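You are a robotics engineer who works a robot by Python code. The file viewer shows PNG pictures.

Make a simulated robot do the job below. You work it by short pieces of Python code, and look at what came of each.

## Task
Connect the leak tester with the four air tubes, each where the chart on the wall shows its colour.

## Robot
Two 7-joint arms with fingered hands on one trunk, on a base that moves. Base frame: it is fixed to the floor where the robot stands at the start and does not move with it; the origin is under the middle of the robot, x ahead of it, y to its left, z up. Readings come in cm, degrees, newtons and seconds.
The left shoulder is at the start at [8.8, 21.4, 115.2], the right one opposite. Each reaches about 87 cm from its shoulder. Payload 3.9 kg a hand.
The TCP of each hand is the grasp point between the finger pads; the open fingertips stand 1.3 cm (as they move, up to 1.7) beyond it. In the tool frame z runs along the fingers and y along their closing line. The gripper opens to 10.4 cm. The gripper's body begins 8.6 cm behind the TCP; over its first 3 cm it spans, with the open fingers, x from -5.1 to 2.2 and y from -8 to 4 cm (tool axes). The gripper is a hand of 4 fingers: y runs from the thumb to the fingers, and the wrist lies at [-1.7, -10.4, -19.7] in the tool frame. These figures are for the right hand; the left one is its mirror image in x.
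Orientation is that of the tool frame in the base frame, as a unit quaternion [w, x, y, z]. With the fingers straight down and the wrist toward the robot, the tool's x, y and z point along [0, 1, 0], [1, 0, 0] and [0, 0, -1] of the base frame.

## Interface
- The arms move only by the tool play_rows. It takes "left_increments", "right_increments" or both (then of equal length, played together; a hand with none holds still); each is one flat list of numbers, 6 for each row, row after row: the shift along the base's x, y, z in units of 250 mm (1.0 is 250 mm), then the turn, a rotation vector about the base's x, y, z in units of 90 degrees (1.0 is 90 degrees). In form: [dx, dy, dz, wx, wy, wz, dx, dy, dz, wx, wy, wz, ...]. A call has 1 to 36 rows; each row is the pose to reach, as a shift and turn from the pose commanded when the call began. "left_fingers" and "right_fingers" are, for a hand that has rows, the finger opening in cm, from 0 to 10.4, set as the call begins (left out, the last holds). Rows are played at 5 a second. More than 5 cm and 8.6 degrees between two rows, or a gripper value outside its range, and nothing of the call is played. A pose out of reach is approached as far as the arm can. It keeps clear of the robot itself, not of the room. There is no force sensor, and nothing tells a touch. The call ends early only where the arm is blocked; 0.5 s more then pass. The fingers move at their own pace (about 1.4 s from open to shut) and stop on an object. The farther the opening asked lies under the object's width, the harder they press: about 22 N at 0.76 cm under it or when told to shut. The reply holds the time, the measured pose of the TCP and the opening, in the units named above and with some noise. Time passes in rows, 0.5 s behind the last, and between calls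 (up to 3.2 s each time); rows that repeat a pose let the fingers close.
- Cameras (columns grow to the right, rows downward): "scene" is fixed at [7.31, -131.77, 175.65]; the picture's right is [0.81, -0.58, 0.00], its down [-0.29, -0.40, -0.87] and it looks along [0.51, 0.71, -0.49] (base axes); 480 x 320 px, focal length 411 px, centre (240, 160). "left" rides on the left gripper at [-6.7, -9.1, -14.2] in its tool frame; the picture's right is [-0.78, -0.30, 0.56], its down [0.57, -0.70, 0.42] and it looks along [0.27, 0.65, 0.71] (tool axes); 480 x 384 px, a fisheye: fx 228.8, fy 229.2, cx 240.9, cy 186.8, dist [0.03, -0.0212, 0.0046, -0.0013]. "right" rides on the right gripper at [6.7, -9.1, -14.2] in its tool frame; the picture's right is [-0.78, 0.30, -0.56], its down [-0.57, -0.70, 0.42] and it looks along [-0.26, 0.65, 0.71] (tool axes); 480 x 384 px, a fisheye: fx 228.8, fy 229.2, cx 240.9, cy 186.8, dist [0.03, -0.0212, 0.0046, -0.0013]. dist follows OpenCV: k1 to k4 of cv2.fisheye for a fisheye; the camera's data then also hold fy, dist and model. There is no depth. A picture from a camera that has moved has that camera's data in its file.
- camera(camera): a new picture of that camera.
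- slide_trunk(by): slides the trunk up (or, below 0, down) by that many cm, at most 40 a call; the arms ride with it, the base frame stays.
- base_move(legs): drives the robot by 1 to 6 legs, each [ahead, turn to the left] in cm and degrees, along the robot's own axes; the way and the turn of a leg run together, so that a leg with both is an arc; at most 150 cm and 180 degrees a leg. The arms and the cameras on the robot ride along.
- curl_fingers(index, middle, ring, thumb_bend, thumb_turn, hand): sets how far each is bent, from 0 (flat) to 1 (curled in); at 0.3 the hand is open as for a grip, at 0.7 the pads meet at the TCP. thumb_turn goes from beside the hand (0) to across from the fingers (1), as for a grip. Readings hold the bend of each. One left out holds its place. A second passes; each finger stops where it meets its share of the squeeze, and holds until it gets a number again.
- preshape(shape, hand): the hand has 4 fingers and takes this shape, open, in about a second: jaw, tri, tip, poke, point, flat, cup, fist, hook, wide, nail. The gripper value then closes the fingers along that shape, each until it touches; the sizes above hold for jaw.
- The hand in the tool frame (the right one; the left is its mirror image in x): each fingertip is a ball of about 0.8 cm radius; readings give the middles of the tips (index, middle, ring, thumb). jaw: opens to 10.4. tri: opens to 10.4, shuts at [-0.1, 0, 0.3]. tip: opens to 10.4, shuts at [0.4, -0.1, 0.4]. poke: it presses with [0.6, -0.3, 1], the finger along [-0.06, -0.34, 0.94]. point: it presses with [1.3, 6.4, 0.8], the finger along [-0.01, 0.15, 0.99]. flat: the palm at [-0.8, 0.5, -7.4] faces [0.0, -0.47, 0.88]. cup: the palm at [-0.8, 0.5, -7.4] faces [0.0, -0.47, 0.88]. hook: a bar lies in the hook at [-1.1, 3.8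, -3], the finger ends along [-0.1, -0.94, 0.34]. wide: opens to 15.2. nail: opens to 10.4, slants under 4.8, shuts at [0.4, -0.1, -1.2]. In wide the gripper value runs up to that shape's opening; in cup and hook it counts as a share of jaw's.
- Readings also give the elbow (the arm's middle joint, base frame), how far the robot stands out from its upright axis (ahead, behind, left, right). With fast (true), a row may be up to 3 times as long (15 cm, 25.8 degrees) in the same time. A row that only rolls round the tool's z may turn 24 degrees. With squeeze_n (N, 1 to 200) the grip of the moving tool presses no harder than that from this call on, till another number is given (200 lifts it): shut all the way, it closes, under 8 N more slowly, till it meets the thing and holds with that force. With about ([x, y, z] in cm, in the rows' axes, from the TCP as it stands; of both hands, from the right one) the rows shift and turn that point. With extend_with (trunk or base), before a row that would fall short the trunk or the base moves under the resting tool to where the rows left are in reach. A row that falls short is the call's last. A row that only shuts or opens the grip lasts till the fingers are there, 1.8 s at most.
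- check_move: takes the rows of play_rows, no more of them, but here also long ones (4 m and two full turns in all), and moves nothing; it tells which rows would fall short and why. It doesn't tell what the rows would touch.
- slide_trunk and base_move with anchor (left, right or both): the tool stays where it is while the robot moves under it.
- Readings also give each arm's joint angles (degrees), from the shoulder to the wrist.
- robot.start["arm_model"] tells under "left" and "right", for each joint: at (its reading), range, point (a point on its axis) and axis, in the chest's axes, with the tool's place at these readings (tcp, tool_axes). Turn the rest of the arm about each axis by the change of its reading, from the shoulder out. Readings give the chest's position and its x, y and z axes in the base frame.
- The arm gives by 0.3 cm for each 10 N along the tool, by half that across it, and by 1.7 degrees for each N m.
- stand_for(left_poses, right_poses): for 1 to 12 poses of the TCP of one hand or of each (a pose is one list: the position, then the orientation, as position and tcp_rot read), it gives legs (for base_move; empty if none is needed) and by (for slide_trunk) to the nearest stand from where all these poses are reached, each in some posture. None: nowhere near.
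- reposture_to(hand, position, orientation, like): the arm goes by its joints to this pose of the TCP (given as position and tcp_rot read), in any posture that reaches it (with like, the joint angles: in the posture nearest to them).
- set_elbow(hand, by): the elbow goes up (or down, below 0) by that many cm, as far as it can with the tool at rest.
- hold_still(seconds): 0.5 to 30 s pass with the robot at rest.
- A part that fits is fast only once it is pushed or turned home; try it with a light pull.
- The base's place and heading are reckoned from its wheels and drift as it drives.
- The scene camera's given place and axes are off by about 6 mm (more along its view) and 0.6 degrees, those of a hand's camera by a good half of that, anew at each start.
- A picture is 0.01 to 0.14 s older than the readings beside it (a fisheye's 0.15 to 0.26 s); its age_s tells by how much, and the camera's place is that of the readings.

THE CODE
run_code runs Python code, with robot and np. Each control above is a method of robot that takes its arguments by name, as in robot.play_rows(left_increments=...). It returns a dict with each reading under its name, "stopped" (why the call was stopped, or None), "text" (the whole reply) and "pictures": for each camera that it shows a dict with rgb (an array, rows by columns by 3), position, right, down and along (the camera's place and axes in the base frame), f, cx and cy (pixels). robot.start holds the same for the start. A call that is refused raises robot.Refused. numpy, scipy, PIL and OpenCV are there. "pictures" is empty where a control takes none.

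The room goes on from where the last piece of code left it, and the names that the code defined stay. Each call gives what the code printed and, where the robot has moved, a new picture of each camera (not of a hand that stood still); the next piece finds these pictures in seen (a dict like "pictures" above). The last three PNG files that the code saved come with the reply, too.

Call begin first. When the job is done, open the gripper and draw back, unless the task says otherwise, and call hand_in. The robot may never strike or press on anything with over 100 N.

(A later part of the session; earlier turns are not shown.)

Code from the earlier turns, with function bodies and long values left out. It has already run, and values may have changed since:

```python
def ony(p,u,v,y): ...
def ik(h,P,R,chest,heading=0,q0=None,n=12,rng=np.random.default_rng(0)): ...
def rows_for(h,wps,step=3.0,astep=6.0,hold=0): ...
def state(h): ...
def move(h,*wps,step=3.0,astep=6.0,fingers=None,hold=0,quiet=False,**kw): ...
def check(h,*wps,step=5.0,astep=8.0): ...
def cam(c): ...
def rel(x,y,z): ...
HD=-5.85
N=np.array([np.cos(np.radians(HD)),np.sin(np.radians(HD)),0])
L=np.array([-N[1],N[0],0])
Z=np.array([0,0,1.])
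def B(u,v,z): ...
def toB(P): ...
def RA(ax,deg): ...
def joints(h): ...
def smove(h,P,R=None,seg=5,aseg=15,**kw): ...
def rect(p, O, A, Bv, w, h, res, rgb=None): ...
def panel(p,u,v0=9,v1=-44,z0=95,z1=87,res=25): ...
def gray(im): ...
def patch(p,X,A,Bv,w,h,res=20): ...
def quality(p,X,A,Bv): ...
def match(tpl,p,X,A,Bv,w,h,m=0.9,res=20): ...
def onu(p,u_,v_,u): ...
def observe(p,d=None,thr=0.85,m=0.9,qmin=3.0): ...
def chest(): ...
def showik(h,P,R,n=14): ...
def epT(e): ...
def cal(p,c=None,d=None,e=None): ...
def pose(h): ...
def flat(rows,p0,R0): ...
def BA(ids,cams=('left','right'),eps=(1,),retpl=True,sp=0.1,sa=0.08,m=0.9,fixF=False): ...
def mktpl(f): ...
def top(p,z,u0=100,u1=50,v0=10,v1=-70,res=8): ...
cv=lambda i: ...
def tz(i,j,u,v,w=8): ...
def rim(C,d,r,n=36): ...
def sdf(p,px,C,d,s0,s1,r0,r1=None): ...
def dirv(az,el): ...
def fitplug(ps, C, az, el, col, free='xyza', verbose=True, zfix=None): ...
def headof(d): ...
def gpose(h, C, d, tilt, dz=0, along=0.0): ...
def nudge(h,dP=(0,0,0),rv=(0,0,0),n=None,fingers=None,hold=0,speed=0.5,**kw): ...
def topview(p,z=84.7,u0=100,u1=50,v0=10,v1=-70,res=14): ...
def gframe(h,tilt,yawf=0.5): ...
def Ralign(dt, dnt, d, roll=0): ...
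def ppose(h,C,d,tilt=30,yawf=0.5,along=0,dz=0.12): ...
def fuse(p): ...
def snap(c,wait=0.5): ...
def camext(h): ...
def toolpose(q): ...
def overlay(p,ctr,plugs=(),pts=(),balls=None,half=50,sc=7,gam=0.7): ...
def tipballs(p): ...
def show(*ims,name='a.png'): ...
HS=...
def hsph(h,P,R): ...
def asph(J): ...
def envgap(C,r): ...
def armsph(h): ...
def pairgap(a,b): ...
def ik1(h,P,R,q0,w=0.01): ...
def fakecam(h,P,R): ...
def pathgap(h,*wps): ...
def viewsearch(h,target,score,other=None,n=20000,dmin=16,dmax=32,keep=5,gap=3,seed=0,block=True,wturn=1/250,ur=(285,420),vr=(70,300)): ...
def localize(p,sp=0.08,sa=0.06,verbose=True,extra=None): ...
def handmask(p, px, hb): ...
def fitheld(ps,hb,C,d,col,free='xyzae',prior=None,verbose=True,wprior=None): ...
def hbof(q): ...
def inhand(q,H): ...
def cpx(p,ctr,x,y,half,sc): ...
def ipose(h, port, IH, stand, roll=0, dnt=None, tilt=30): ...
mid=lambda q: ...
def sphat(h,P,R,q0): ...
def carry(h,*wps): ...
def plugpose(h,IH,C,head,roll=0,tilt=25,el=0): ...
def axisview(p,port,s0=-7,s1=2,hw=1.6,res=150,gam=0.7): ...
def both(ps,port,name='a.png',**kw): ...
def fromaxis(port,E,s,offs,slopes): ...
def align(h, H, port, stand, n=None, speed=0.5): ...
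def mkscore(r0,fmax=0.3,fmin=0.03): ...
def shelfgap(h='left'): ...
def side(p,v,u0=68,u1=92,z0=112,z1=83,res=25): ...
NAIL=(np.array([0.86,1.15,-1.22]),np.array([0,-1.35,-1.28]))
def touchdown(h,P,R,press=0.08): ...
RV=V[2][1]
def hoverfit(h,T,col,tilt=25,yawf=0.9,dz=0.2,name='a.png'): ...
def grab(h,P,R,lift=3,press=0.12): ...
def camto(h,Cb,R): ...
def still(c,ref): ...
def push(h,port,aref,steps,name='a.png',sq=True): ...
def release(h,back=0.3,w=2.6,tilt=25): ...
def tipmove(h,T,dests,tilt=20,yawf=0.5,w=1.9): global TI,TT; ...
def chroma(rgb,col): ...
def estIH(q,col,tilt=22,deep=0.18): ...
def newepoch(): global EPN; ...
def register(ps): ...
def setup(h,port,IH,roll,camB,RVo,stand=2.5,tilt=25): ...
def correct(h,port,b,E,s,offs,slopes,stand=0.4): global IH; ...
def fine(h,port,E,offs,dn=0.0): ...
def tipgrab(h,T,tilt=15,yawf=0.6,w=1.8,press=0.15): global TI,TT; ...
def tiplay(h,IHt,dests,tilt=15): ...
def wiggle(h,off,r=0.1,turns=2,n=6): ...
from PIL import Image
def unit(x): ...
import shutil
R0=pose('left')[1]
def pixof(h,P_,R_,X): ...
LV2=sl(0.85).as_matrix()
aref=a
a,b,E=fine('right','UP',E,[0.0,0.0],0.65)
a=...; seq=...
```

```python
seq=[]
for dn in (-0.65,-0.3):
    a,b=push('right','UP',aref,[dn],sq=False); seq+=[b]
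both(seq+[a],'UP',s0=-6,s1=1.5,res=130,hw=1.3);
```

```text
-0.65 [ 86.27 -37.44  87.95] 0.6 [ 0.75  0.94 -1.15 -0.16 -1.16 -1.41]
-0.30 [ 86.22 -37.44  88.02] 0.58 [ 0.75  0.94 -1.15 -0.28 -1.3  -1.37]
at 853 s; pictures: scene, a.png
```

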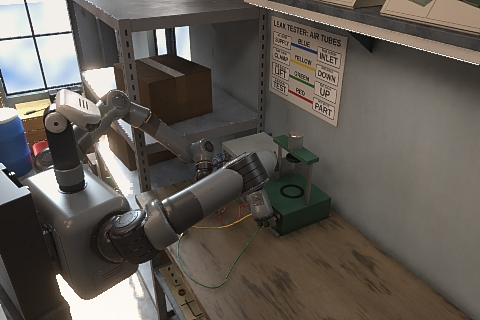

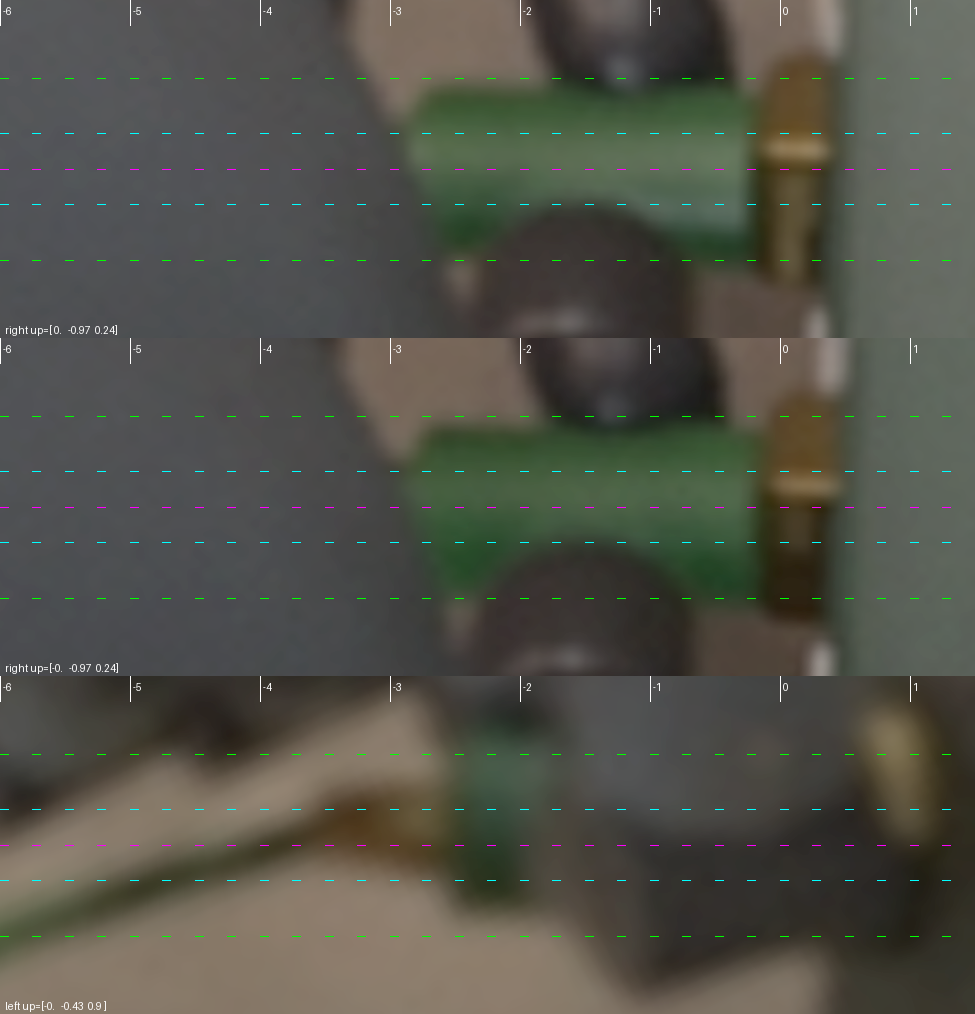

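```python
nudge('right',N*0.15,speed=0.2)
nudge('right',fingers=2.6,n=5)
up=-pose('right')[1]@gframe('right',25,1)[1]
nudge('right',up*2.8-N*1.4-L*0.3,speed=0.6)
b=cal(snap('right')); a=still('left',aref)
both([b,a],'UP',s0=-6,s1=1.5,res=130,hw=1.3)
print(pairgap(armsph('left'),armsph('right')))
```

```text
9.40986438110432
at 858 s; pictures: scene, right, a.png
```

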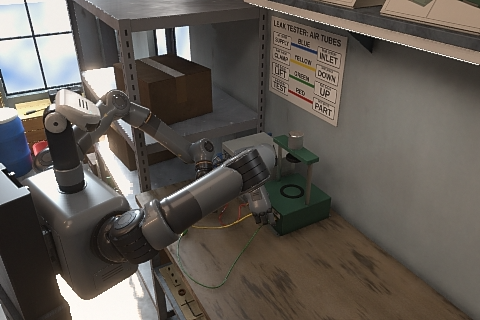

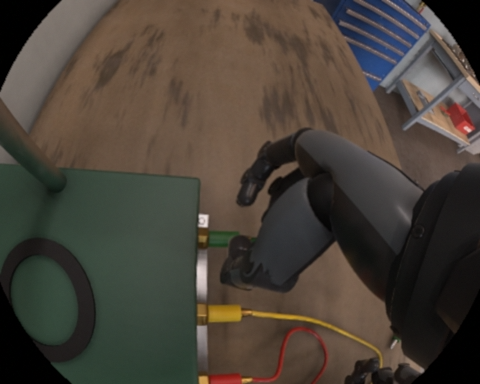

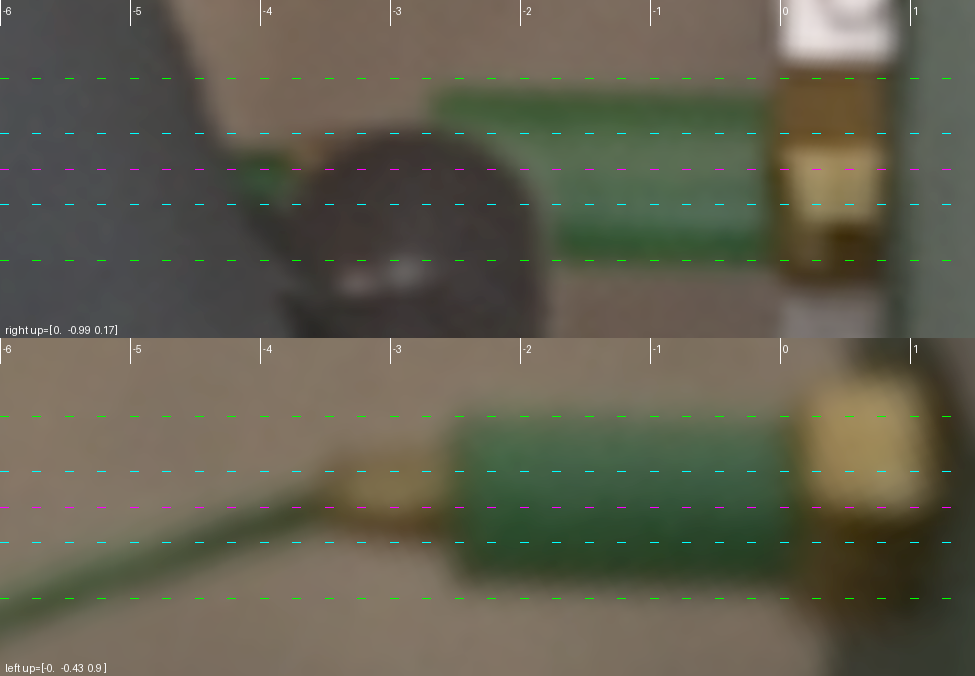

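```python
Pr,Rr=pose('right')
g=pathgap('right',(B(77,-45,96),Rr),(B(74,-50,101),Rr),(B(71,-54,102),RV))
smove('right',B(77,-45,96),Rr,seg=10)
smove('right',B(74,-50,101),Rr,seg=10)
smove('right',B(71,-54,102),RV,seg=6,aseg=20)
TI,TT=NAIL
Tg=(B(62,-25.5,84.68),dirv(HD+38,0))
P,R=ppose('left',*Tg,tilt=26,yawf=0.9,dz=0.2)
g=pathgap('left',(B(67,-23,95),LV2),(P+Z*8-Tg[1]*2,R),(P+Z*3.5-Tg[1]*3.2,R),(P,R))
```

```text
path min: hand-env, arm-env, other arm, joint margin, -ik err [ 3.4  12.82 11.07 16.67 -0.  ] end q [  65.  109.  -95.  101.  -12.   86. -103.]
right p=[ 72.1  -52.64  95.93] w=2.64 q=[ 119.   67. -119.  105.  -77.   89.    4.] elbow=[ 53. -72. 130.] chestz=112.58 gap 46.9
right p=[ 68.4  -57.2  100.98] w=2.64 q=[ 126.   81. -119.  114.  -78.   97.    1.] elbow=[ 48. -78. 130.] chestz=112.58 gap 51.7
right p=[ 65.2  -60.8  102.05] w=2.64 q=[ 103.  109. -135.  100.  -13.   86. -104.] elbow=[ 38. -87. 122.] chestz=112.58 gap 67.2
path min: hand-env, arm-env, other arm, joint margin, -ik err [-2.2   0.64  9.86 24.26 -0.  ] end q [ 111.   16. -115.   88.  -65.   87.   38.]
at 867 s; pictures: scene, right
```

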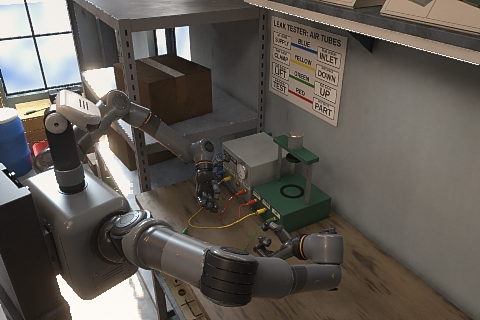

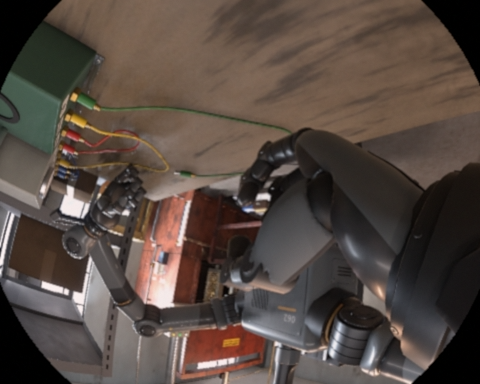

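```python
smove('left',B(68,-19,95),R0,seg=3,aseg=12)
smove('left',P+Z*7-Tg[1]*2,R,seg=6,aseg=20,fingers=2.4)
q=localize(snap('left'))
Tg=fitplug([q],Tg[0],HD+38,0,'green','xya')
T,P,R,q=hoverfit('left',Tg,'green',tilt=26,yawf=0.9)
for nm,t in zip(['idx','mid','ring','thumb'],q['tips']): print(nm,toB(P+R@t))
show(topview(q,84.7,74,50,-12,-42,23.34),overlay(q,T[0],[T],half=70,sc=4))
```

```text
left p=[ 65.66 -25.89  95.09] w=2.69 q=[ 149.   31. -138.  113.  -62.   52.   -2.] elbow=[ 41. -16. 140.] chestz=112.5 gap 25.6
left p=[ 57.43 -32.69  90.57] w=2.42 q=[ 135.   13. -124.   96.  -43.   80.   29.] elbow=[ 47. -23. 133.] chestz=112.51 gap 28.2
loc left [0. 0. 0. 0. 0. 0.] [] rms -1.00
green B [ 60.25 -27.13  84.68] head -51.7 el 0.0 hl 1.27 r 0.68 rms 0.27
left p=[ 55.44 -30.44  87.06] w=2.42 q=[ 147.   22. -127.  134. -109.   44.   10.] elbow=[ 42. -21. 138.] chestz=112.47 gap 28.6
loc left [-0.02 -0.05 -0.02  0.1  -0.05  0.03] ['SUPPLY', 'INLET', 'CLAMP', 'LIFT', 'TEST', 'PART', 'DOWN', 'UP'] rms 0.08
green B [ 60.42 -28.04  84.68] head -102.0 el 0.0 hl 1.27 r 0.68 rms 0.38
idx [ 62.6  -28.31  84.77]
mid [ 60.16 -25.31  87.36]
ring [ 59.76 -23.25  87.41]
thumb [ 58.29 -27.81  85.  ]
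at 885 s; pictures: scene, left, a.png
```

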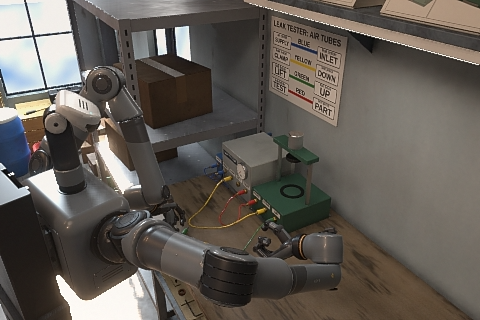

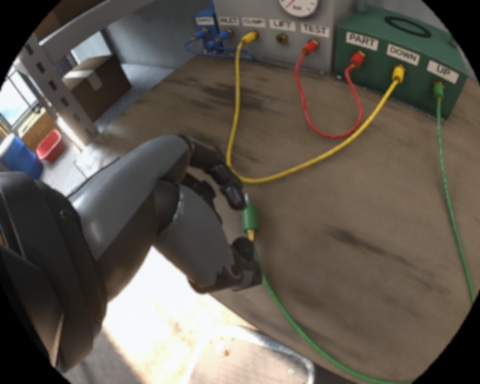

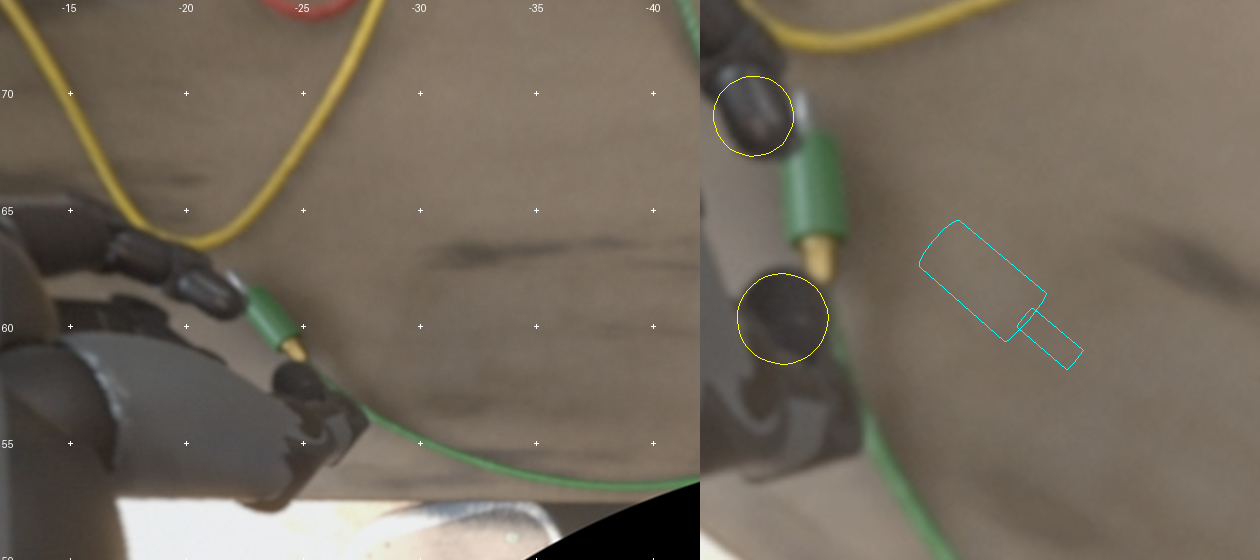

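```python
Tg=fitplug([q],B(60.4,-23.6,84.68),HD+40,0,'green','xya')
assert abs(headof(Tg[1])-HD-40)<12
nudge('left',Z*2.5,speed=1)
T,P,R,q=hoverfit('left',Tg,'green',tilt=26,yawf=0.9)
for nm,t in zip(['idx','mid','ring','thumb'],q['tips']): print(nm,toB(P+R@t))
show(topview(q,84.7,74,50,-12,-42,23.34),overlay(q,T[0],[T],half=70,sc=4))
```

```text
green B [ 60.45 -23.44  84.68] head 38.4 el 0.0 hl 1.27 r 0.68 rms 0.21
left p=[ 55.36 -31.25  86.81] w=2.42 q=[ 131.   13. -125.  100.  -47.   75.   34.] elbow=[ 49. -22. 131.] chestz=112.52 gap 27.4
loc left [0. 0. 0. 0. 0. 0.] [] rms -1.00
green B [ 60.25 -23.58  84.68] head 38.8 el 0.0 hl 1.27 r 0.68 rms 0.06
idx [ 58.73 -21.98  84.77]
mid [ 58.72 -25.85  87.36]
ring [ 57.73 -27.7   87.41]
thumb [ 61.75 -25.1   85.  ]
at 892 s; pictures: scene, left, a.png
```

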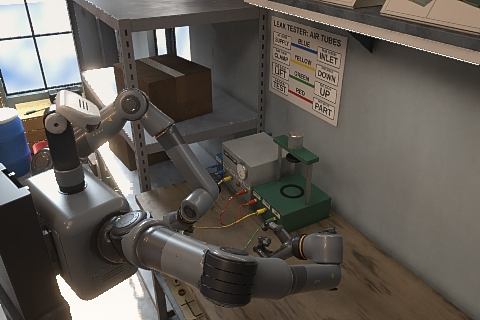

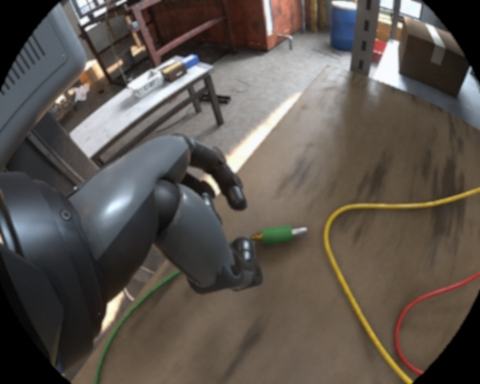

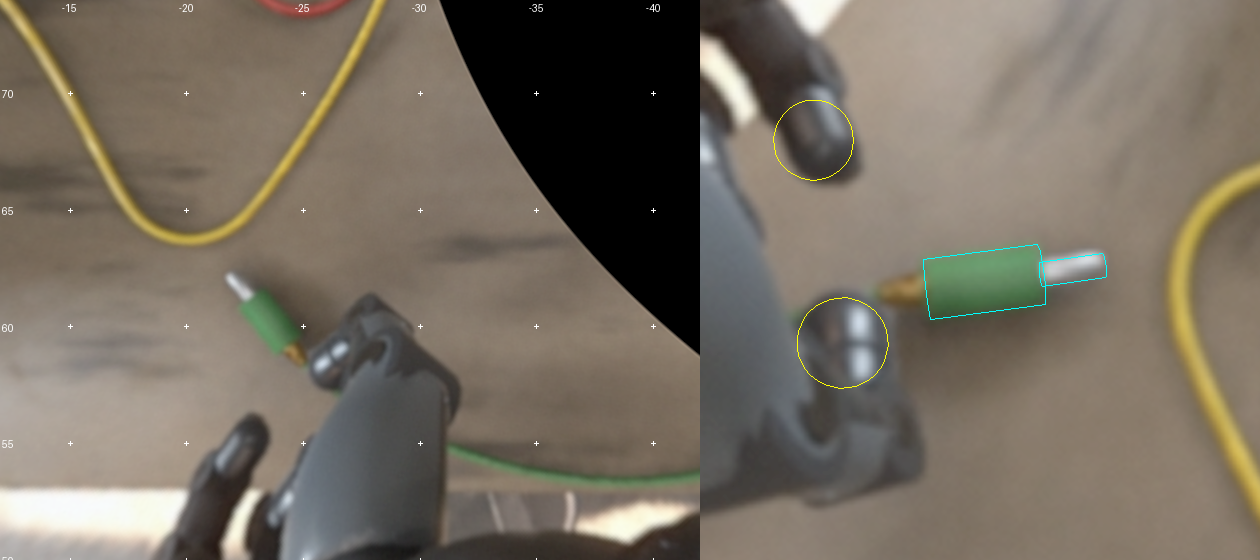

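```python
Rr=RA(T[1],2.0); Pg=T[0]+Rr@(P-T[0])-T[1]*0.35; Rg=Rr@R
print([toB(Pg+Rg@t) for t in q['tips'][[0,3]]])
q2=grab('left',Pg,Rg,press=0.18)
print(estIH(q2,'green'))
```

```text
[array([ 58.46, -22.21,  84.84]), array([ 61.48, -25.33,  84.93])]
left p=[ 57.36 -29.69  86.17] w=2.42 q=[ 129.   13. -128.   96.  -48.   77.   31.] elbow=[ 49. -22. 130.] chestz=112.53 gap 26.9
left p=[ 57.43 -29.77  84.76] w=2.42 q=[ 125.   12. -126.   94.  -51.   78.   32.] elbow=[ 50. -22. 128.] chestz=112.53 gap 26.1
down [ 0.16 -0.01 -0.06] [array([ 58.79, -22.34,  84.77]), array([ 61.55, -25.17,  84.9 ])]
w 0.9 [array([ 59.64, -23.04,  84.88]), array([ 61.13, -24.95,  84.91])]
w 0.82 [-0.78  0.89 -1.13  0.03 -1.55 -1.47]
green B [ 60.33 -23.91  87.41] head 36.7 el 7.3 rms 0.13
in hand c [-0.35 -0.28 -0.97] d [-0.9  -0.32  0.3 ] | vs tips: along 0.06 lateral 0.09 deep(out) 0.32 yaw 1.3
((array([-0.35, -0.28, -0.97]), array([-0.9 , -0.32,  0.3 ])), (array([ 57.58, -29.93,  87.41]), array([0.85, 0.51, 0.13])))
at 902 s; pictures: scene, left, a.png
```

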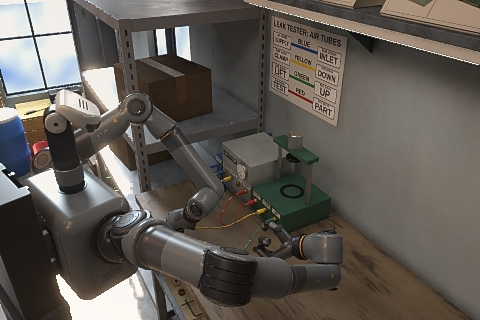

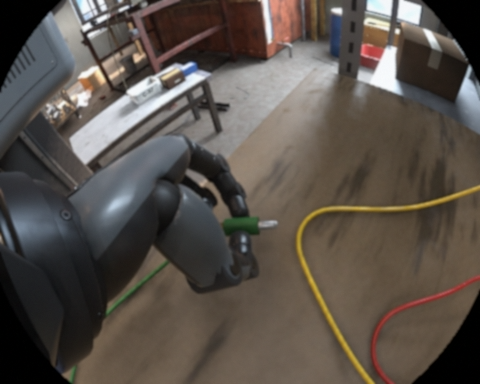

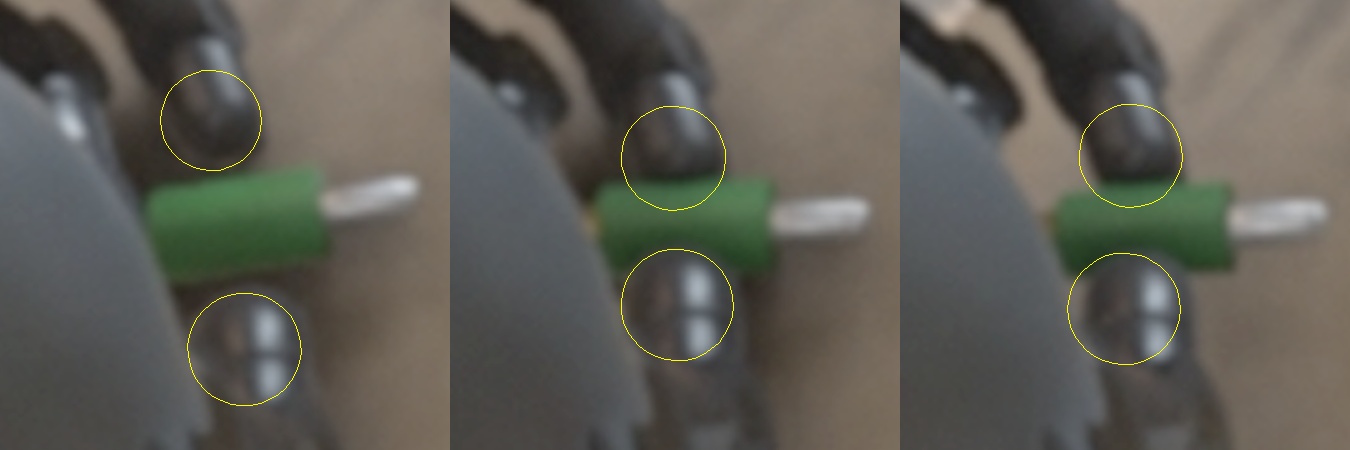

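```python
IH=(np.array([-0.33,-0.27,-0.94]),unit([-0.885,-0.32,0.335]))
wps=[plugpose('left',IH,B(64,-21,89.5),25),plugpose('left',IH,B(74,-14,90),5,-10),ipose('left','LIFT',IH,2.5,-15,tilt=25)]
g=pathgap('left',*wps)
for roll in (-10,-15,-25):
    P_,R_=ipose('left','LIFT',IH,-0.75,roll,tilt=25)
    sp=hsph('left',P_,R_); g=envgap(*sp); i=np.argsort(g)[:5]
    print(roll,[(int(k),toB(sp[0][k]).round(1).tolist(),round(float(sp[1][k]),1),round(float(g[k]),2)) for k in i])
print(HS)
```

```text
path min: hand-env, arm-env, other arm, joint margin, -ik err [ 0.68  4.98 13.33 27.25 -0.  ] end q [  98.   40. -102.   72.  -89.   80.  -28.]
-10 [(0, [85.7, -12.1, 88.0], 2.2, 0.4), (5, [84.1, -14.9, 95.9], 2.6, 0.49), (4, [85.4, -14.7, 92.0], 2.0, 0.51), (6, [81.3, -13.9, 99.0], 4.2, 1.7), (7, [81.0, -16.8, 102.8], 4.5, 2.11)]
-15 [(4, [85.4, -14.5, 92.2], 2.0, 0.37), (0, [85.7, -12.2, 88.0], 2.2, 0.4), (5, [84.1, -14.3, 96.1], 2.6, 0.49), (6, [81.3, -13.0, 99.1], 4.2, 1.7), (7, [81.0, -15.6, 103.1], 4.5, 2.24)]
-25 [(4, [85.4, -13.9, 92.6], 2.0, 0.17), (0, [85.7, -12.4, 88.0], 2.2, 0.4), (5, [84.1, -13.0, 96.3], 2.6, 0.49), (6, [81.3, -11.3, 99.1], 4.2, 1.81), (7, [81.0, -13.1, 103.5], 4.5, 2.39)]
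[[  0.4   0.    0.    2.2]
 [  0.5   3.   -3.5   2.2]
 [ -2.    2.   -5.    3. ]
 [ -1.3   2.   -8.5   3.8]
 [  0.2  -3.3  -3.5   2. ]
 [  0.   -4.   -7.5   2.6]
 [ -1.3  -3.  -11.5   4.2]
 [ -1.7  -6.5 -14.7   4.5]
 [ -1.7 -10.4 -19.7   5.5]
 [  6.7  -9.1 -14.2   2.2]]
at 902 s; pictures: none, as the robot has not moved
```

```python
carry('left',*wps[:2])
g=pathgap('right',(camto('right',B(82.5,-44,101),RV),RV))
if g[:,2].min()>2 and g[:,0].min()>1.5: smove('right',camto('right',B(82.5,-44,101),RV),RV,seg=10)
a,b,E=setup('left','LIFT',IH,-12,B(84.7,-35,99),RV); aref=a
```

```text
left p=[ 61.24 -27.11  88.32] w=0.82 q=[ 124.   24. -123.   96.  -60.   81.   18.] elbow=[ 50. -16. 130.] chestz=112.53 gap 20.8
left p=[ 72.17 -21.51  88.95] w=0.74 q=[ 120.   38. -126.   91.  -72.   70.  -12.] elbow=[ 49.  -9. 130.] chestz=112.61 gap 14.7
path min: hand-env, arm-env, other arm, joint margin, -ik err [ 6.15 13.4   7.67 31.91 -0.  ] end q [ 65.  84. -90. 110. -14.  54. -90.]
right p=[ 66.38 -38.73  96.97] w=2.64 q=[  88.   84. -118.  112.   -1.   52. -102.] elbow=[ 50. -82. 120.] chestz=112.58 gap 61.8
left p=[ 80.27 -20.61  87.98] w=0.75 q=[ 112.   33. -124.   72.  -72.   69.  -29.] elbow=[ 51.  -9. 126.] chestz=112.58 gap 14.3
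path min: hand-env, arm-env, other arm, joint margin, -ik err [ 2.22  7.31  4.77 35.48 -0.  ] end q [ 74.  67. -98. 100.  -8.  47. -91.]
right p=[ 69.72 -29.79  95.14] w=2.64 q=[  86.   66. -113.  103.    6.   46. -101.] elbow=[ 56. -75. 118.] chestz=112.55 gap 52.4
loc right [-0.   -0.24 -0.17  0.01 -0.01  0.01] ['PART'] rms 0.01
loc left [0. 0. 0. 0. 0. 0.] [] rms -1.00
at 914 s; pictures: scene, right, left, a.png
```

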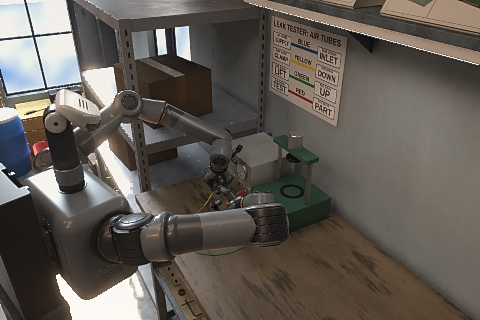

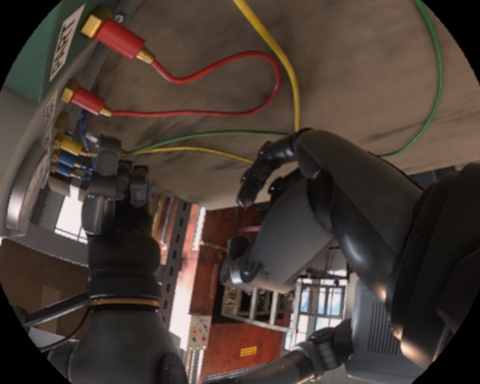

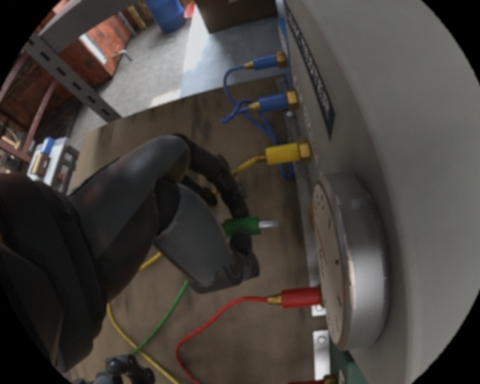

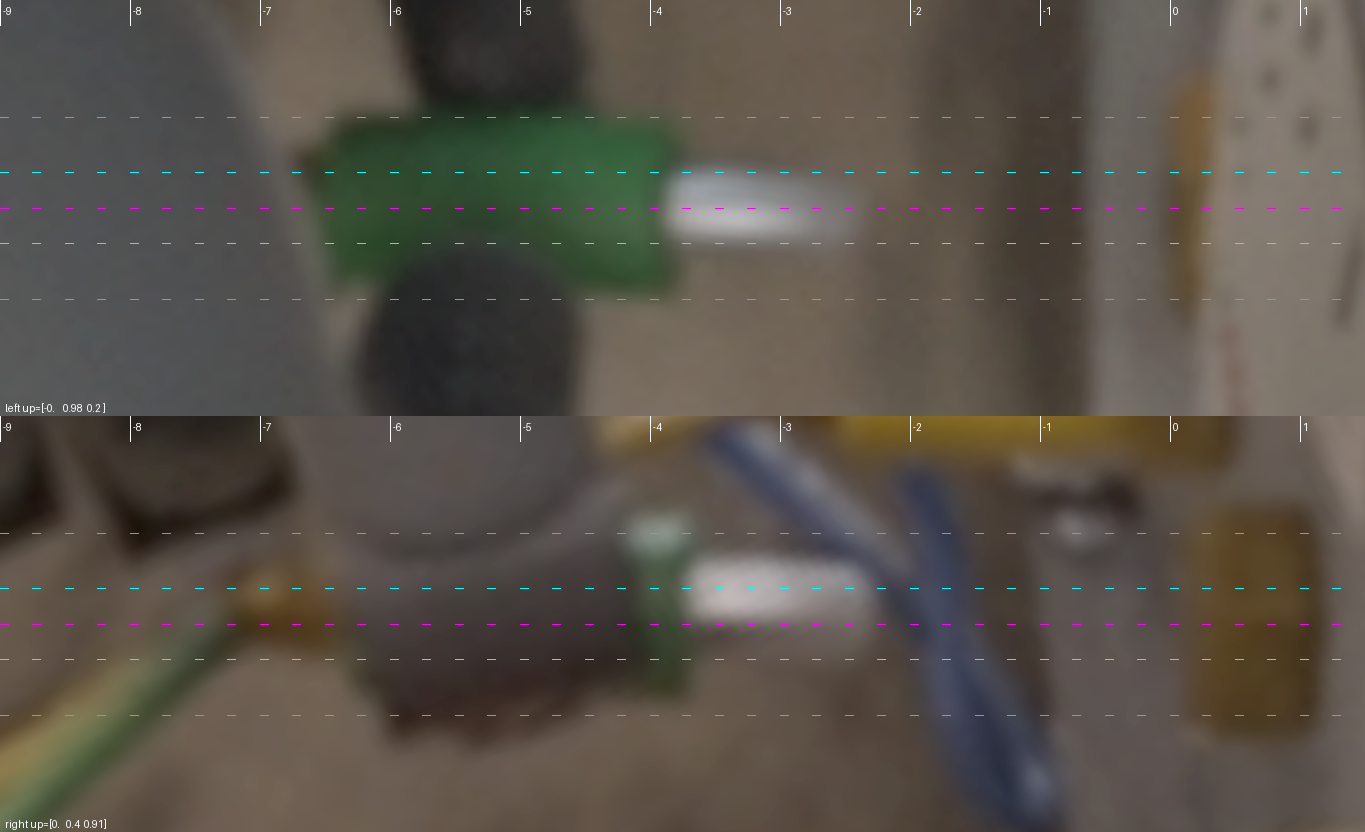

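```python
nudge('left',fingers=0.0,n=3,squeeze_n=22)
a,b,E=correct('left','LIFT',b,E,-2.43,[-0.12,0.15],[-0.023,0.0],stand=2.6); print(IH)
```

```text
tip off v,z [-0.17  0.24] dir deg [-1.47  0.65]
in hand c [-0.46 -0.44 -0.99] d [-0.88 -0.34  0.33] | vs tips: along 0.13 lateral -0.04 deep(out) 0.31 yaw -2.8
left p=[ 80.13 -20.51  87.7 ] w=0.67 q=[ 111.   32. -124.   70.  -71.   71.  -29.] elbow=[ 51. -10. 125.] chestz=112.62
(array([-0.46, -0.44, -0.99]), array([-0.88, -0.34,  0.33]))
at 916 s; pictures: scene, a.png
```

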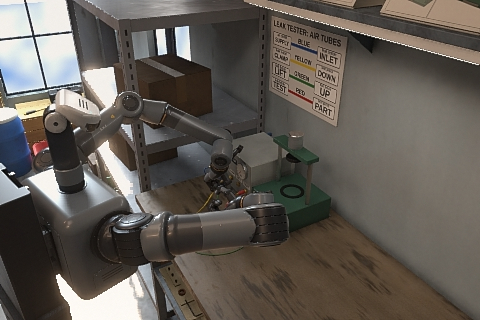

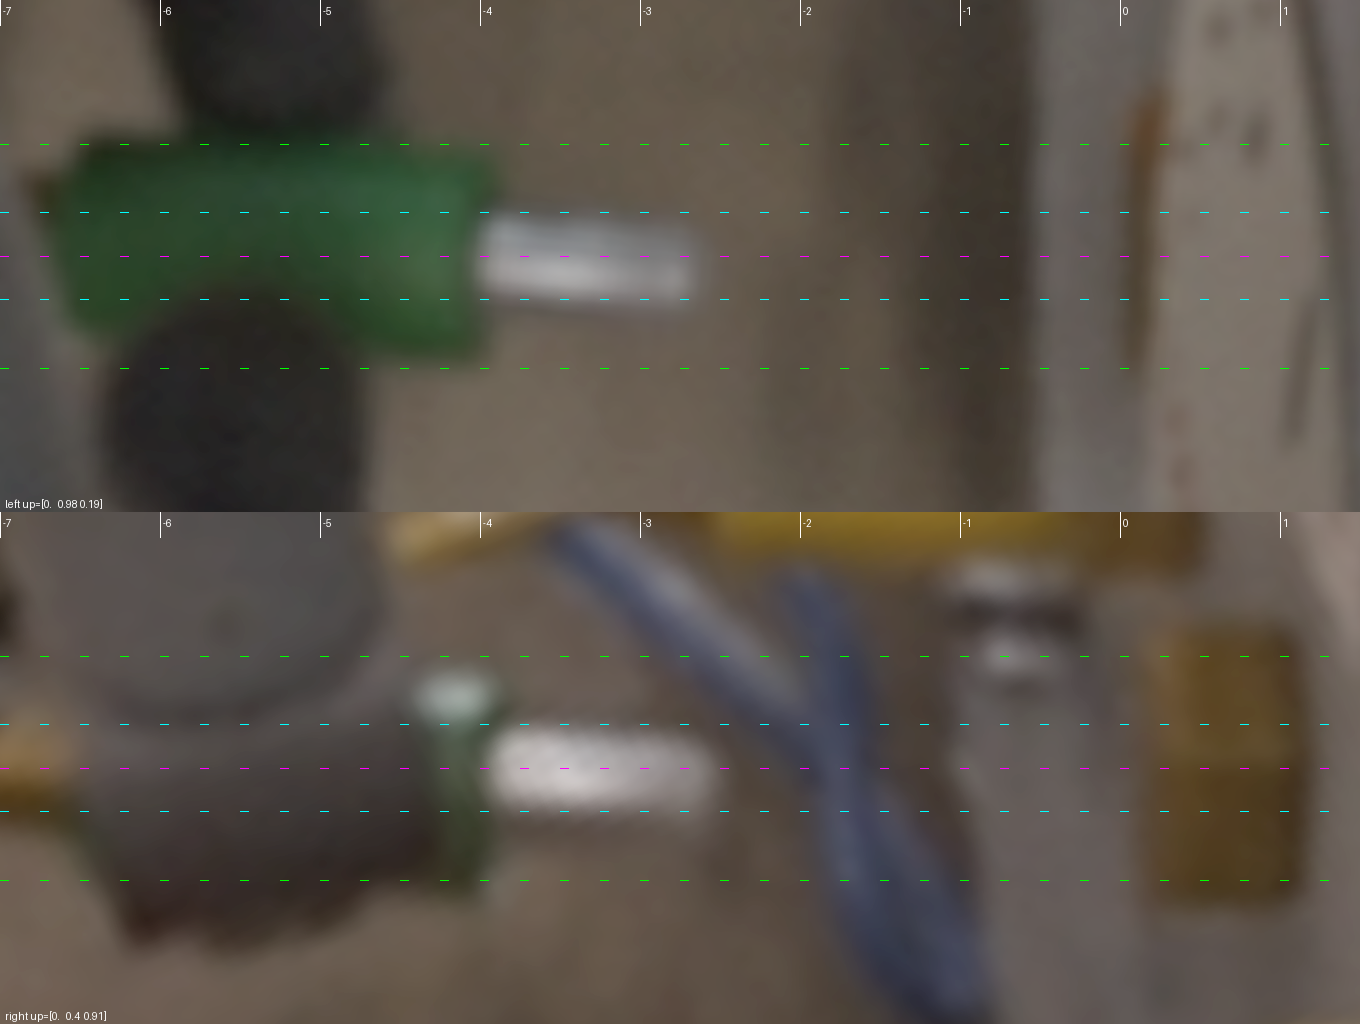

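```python
a,b,E=correct('left','LIFT',b,E,-2.67,[-0.21,-0.14],[-0.055,-0.02],stand=2.8); print(IH)
```

```text
tip off v,z [-0.2  -0.06] dir deg [-3.24  0.18]
in hand c [-0.34 -0.44 -1.01] d [-0.86 -0.4   0.33] | vs tips: along 0.07 lateral -0.12 deep(out) 0.23 yaw -4.2
left p=[ 80.05 -20.34  87.72] w=0.69 q=[ 111.   32. -124.   70.  -70.   72.  -27.] elbow=[ 51. -10. 126.] chestz=112.62
(array([-0.34, -0.44, -1.01]), array([-0.86, -0.4 ,  0.33]))
at 917 s; pictures: scene, left, a.png
```

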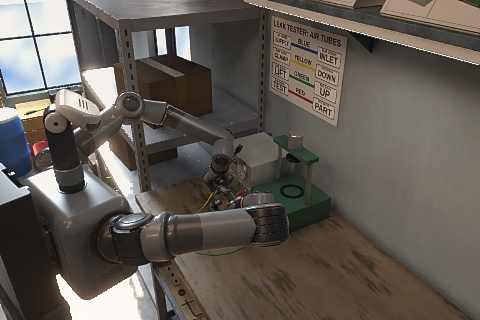

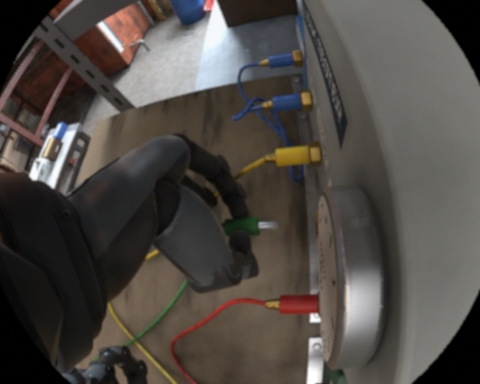

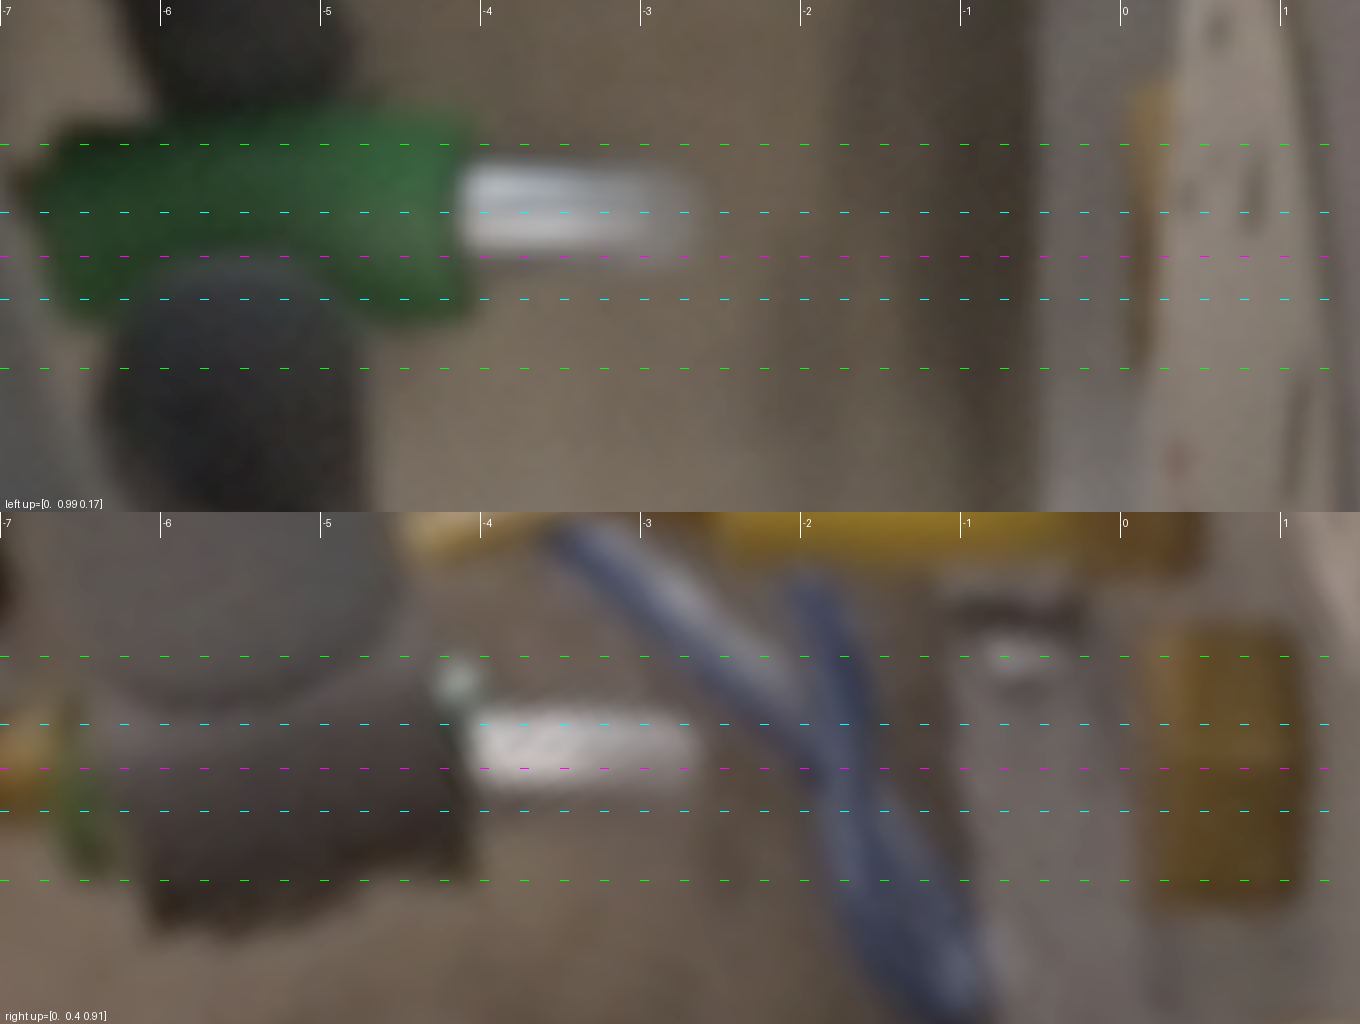

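```python
A=np.array([[e@L,e@Z] for e in E]); o=-np.linalg.solve(A,[0.06,0.03])
nudge('left',L*o[0]+Z*o[1]+N*2.35,speed=0.3)
b=cal(snap('left')); a=still('right',aref); print(toB(toolpose(b)[0]))
E=both([b,a],'LIFT',s0=-6,s1=1.5,res=160,hw=1.3)
Image.fromarray(a['rgb']).crop((0,80,180,320)).rotate(180).resize((720,960),Image.LANCZOS).save('b.png')
```

```text
[ 84.02 -12.25  87.86]
at 920 s; pictures: scene, left, a.png, b.png
```

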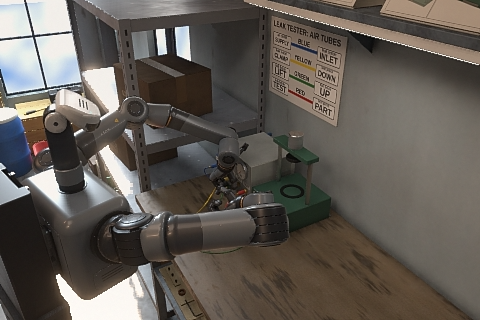

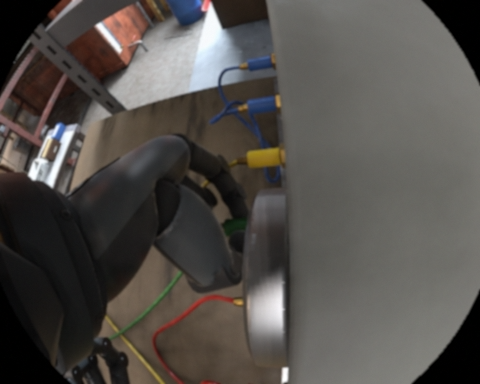

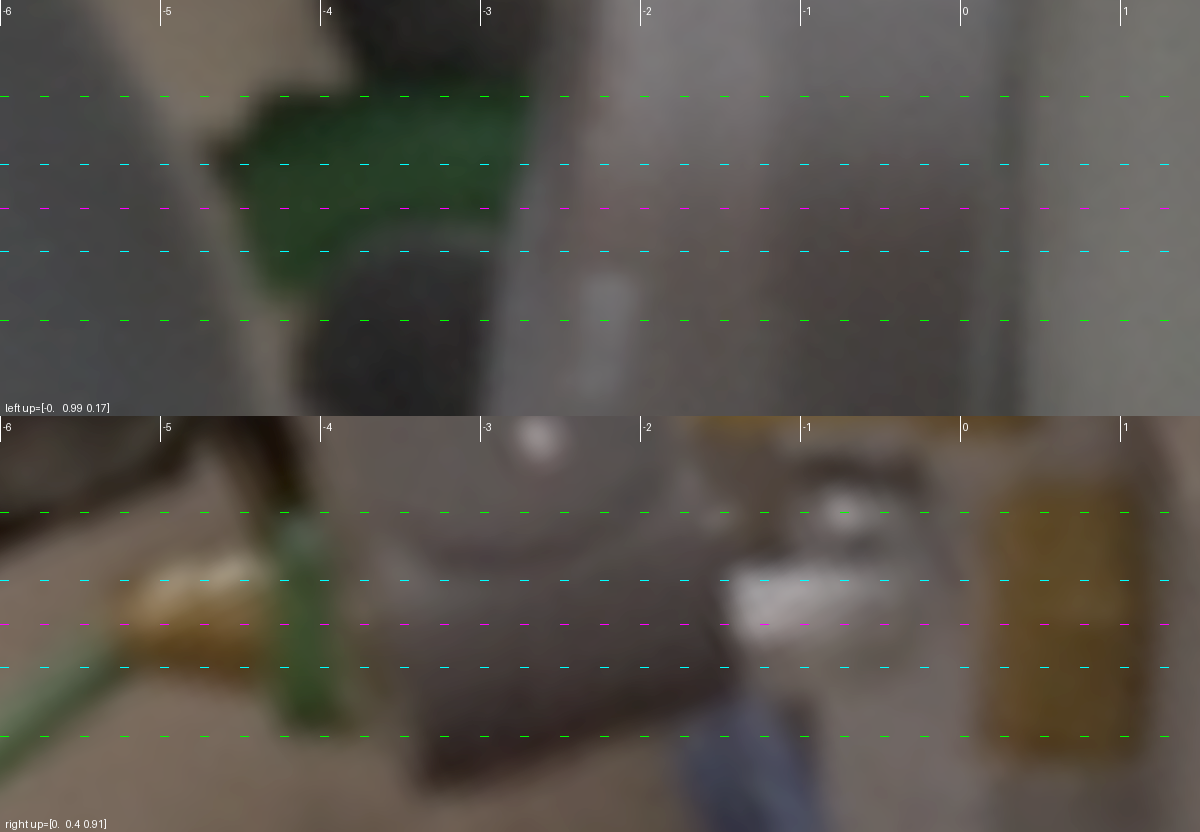

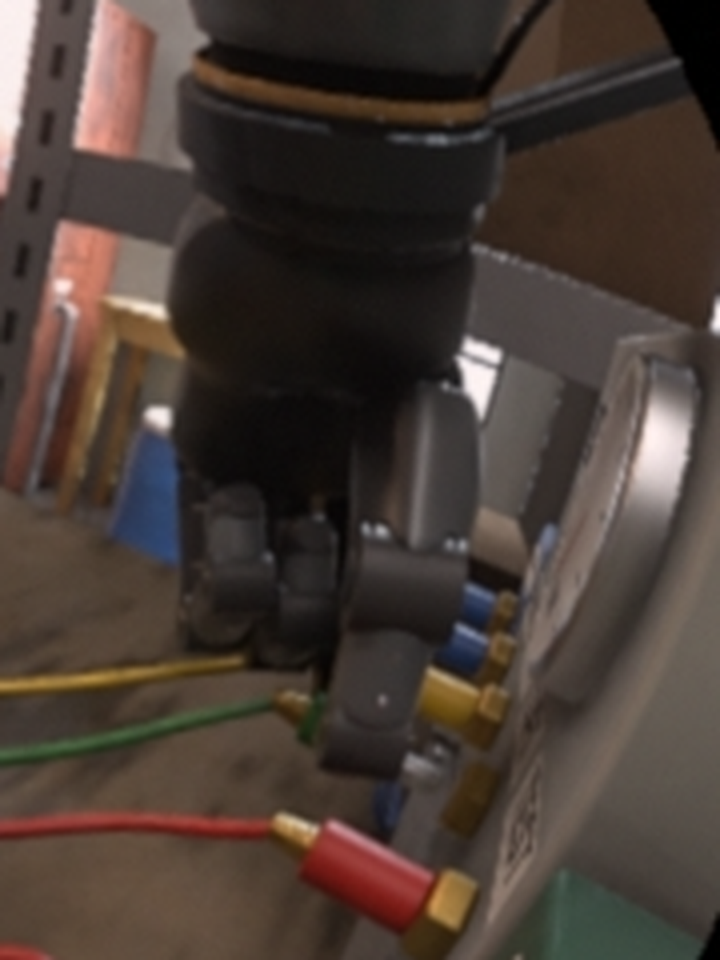

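```python
a,b=push('left','LIFT',aref,[0.4,0.35,0.45],sq=False)
Image.fromarray(side(a,-15.0,78,90,103,86,50)).save('b.png')
```

```text
0.40 [ 84.41 -12.08  87.87] 0.66 [-0.82  0.85 -1.19 -0.11 -1.42 -1.32]
0.35 [ 84.79 -12.25  87.83] 0.66 [-0.82  0.85 -1.19  0.   -1.48 -1.36]
0.45 [ 84.98 -12.13  87.79] 0.58 [-0.82  0.69 -1.25  0.01 -1.4  -1.41]
at 924 s; pictures: scene, left, a.png, b.png
```

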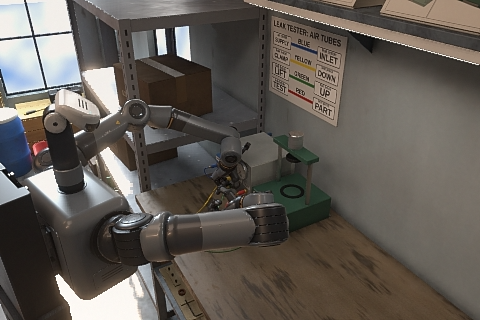

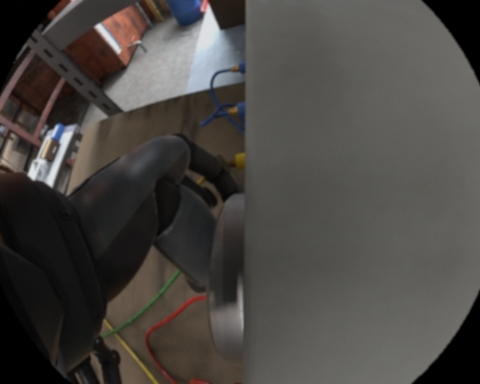

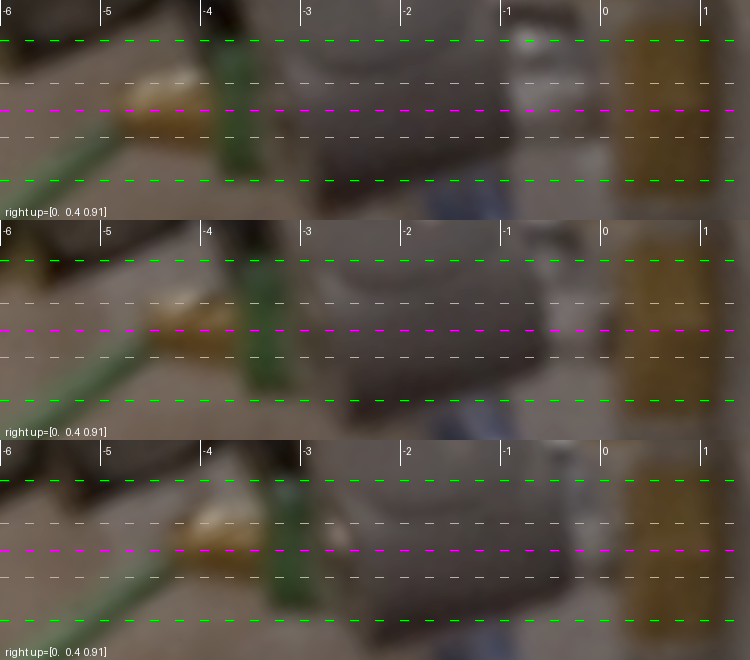

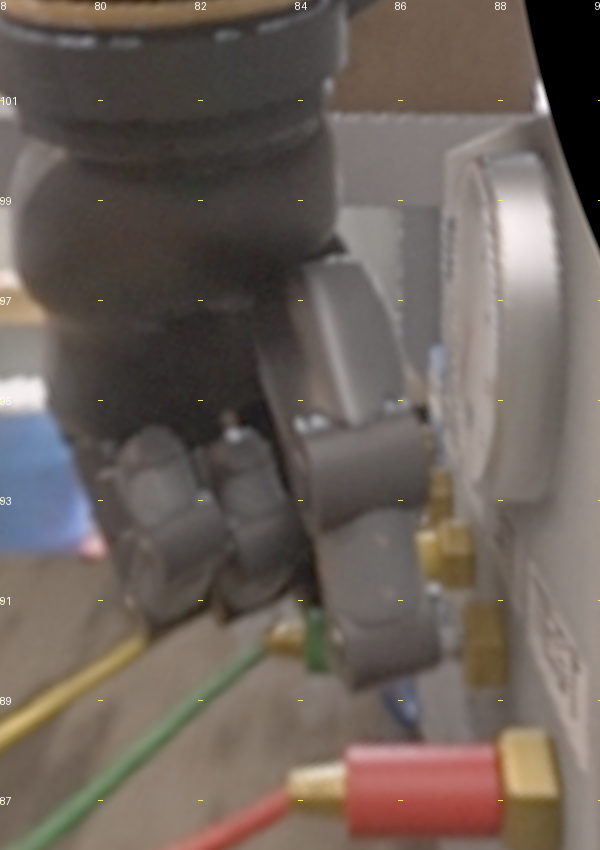

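```python
a,b=push('left','LIFT',aref,[0.4,0.15,-0.45],sq=False)
Image.fromarray(side(a,-16.0,78,90,103,86,50)).save('b.png')
```

```text
0.40 [ 85.42 -12.24  87.86] 0.6 [-0.81  0.75 -1.11  0.01 -1.4  -1.41]
0.15 [ 85.5  -12.26  87.88] 0.6 [-0.81  0.75 -1.11  0.08 -1.42 -1.3 ]
-0.45 [ 85.4  -12.25  87.89] 0.62 [-0.81  0.75 -1.11 -0.13 -1.49 -1.41]
at 929 s; pictures: scene, left, a.png, b.png
```

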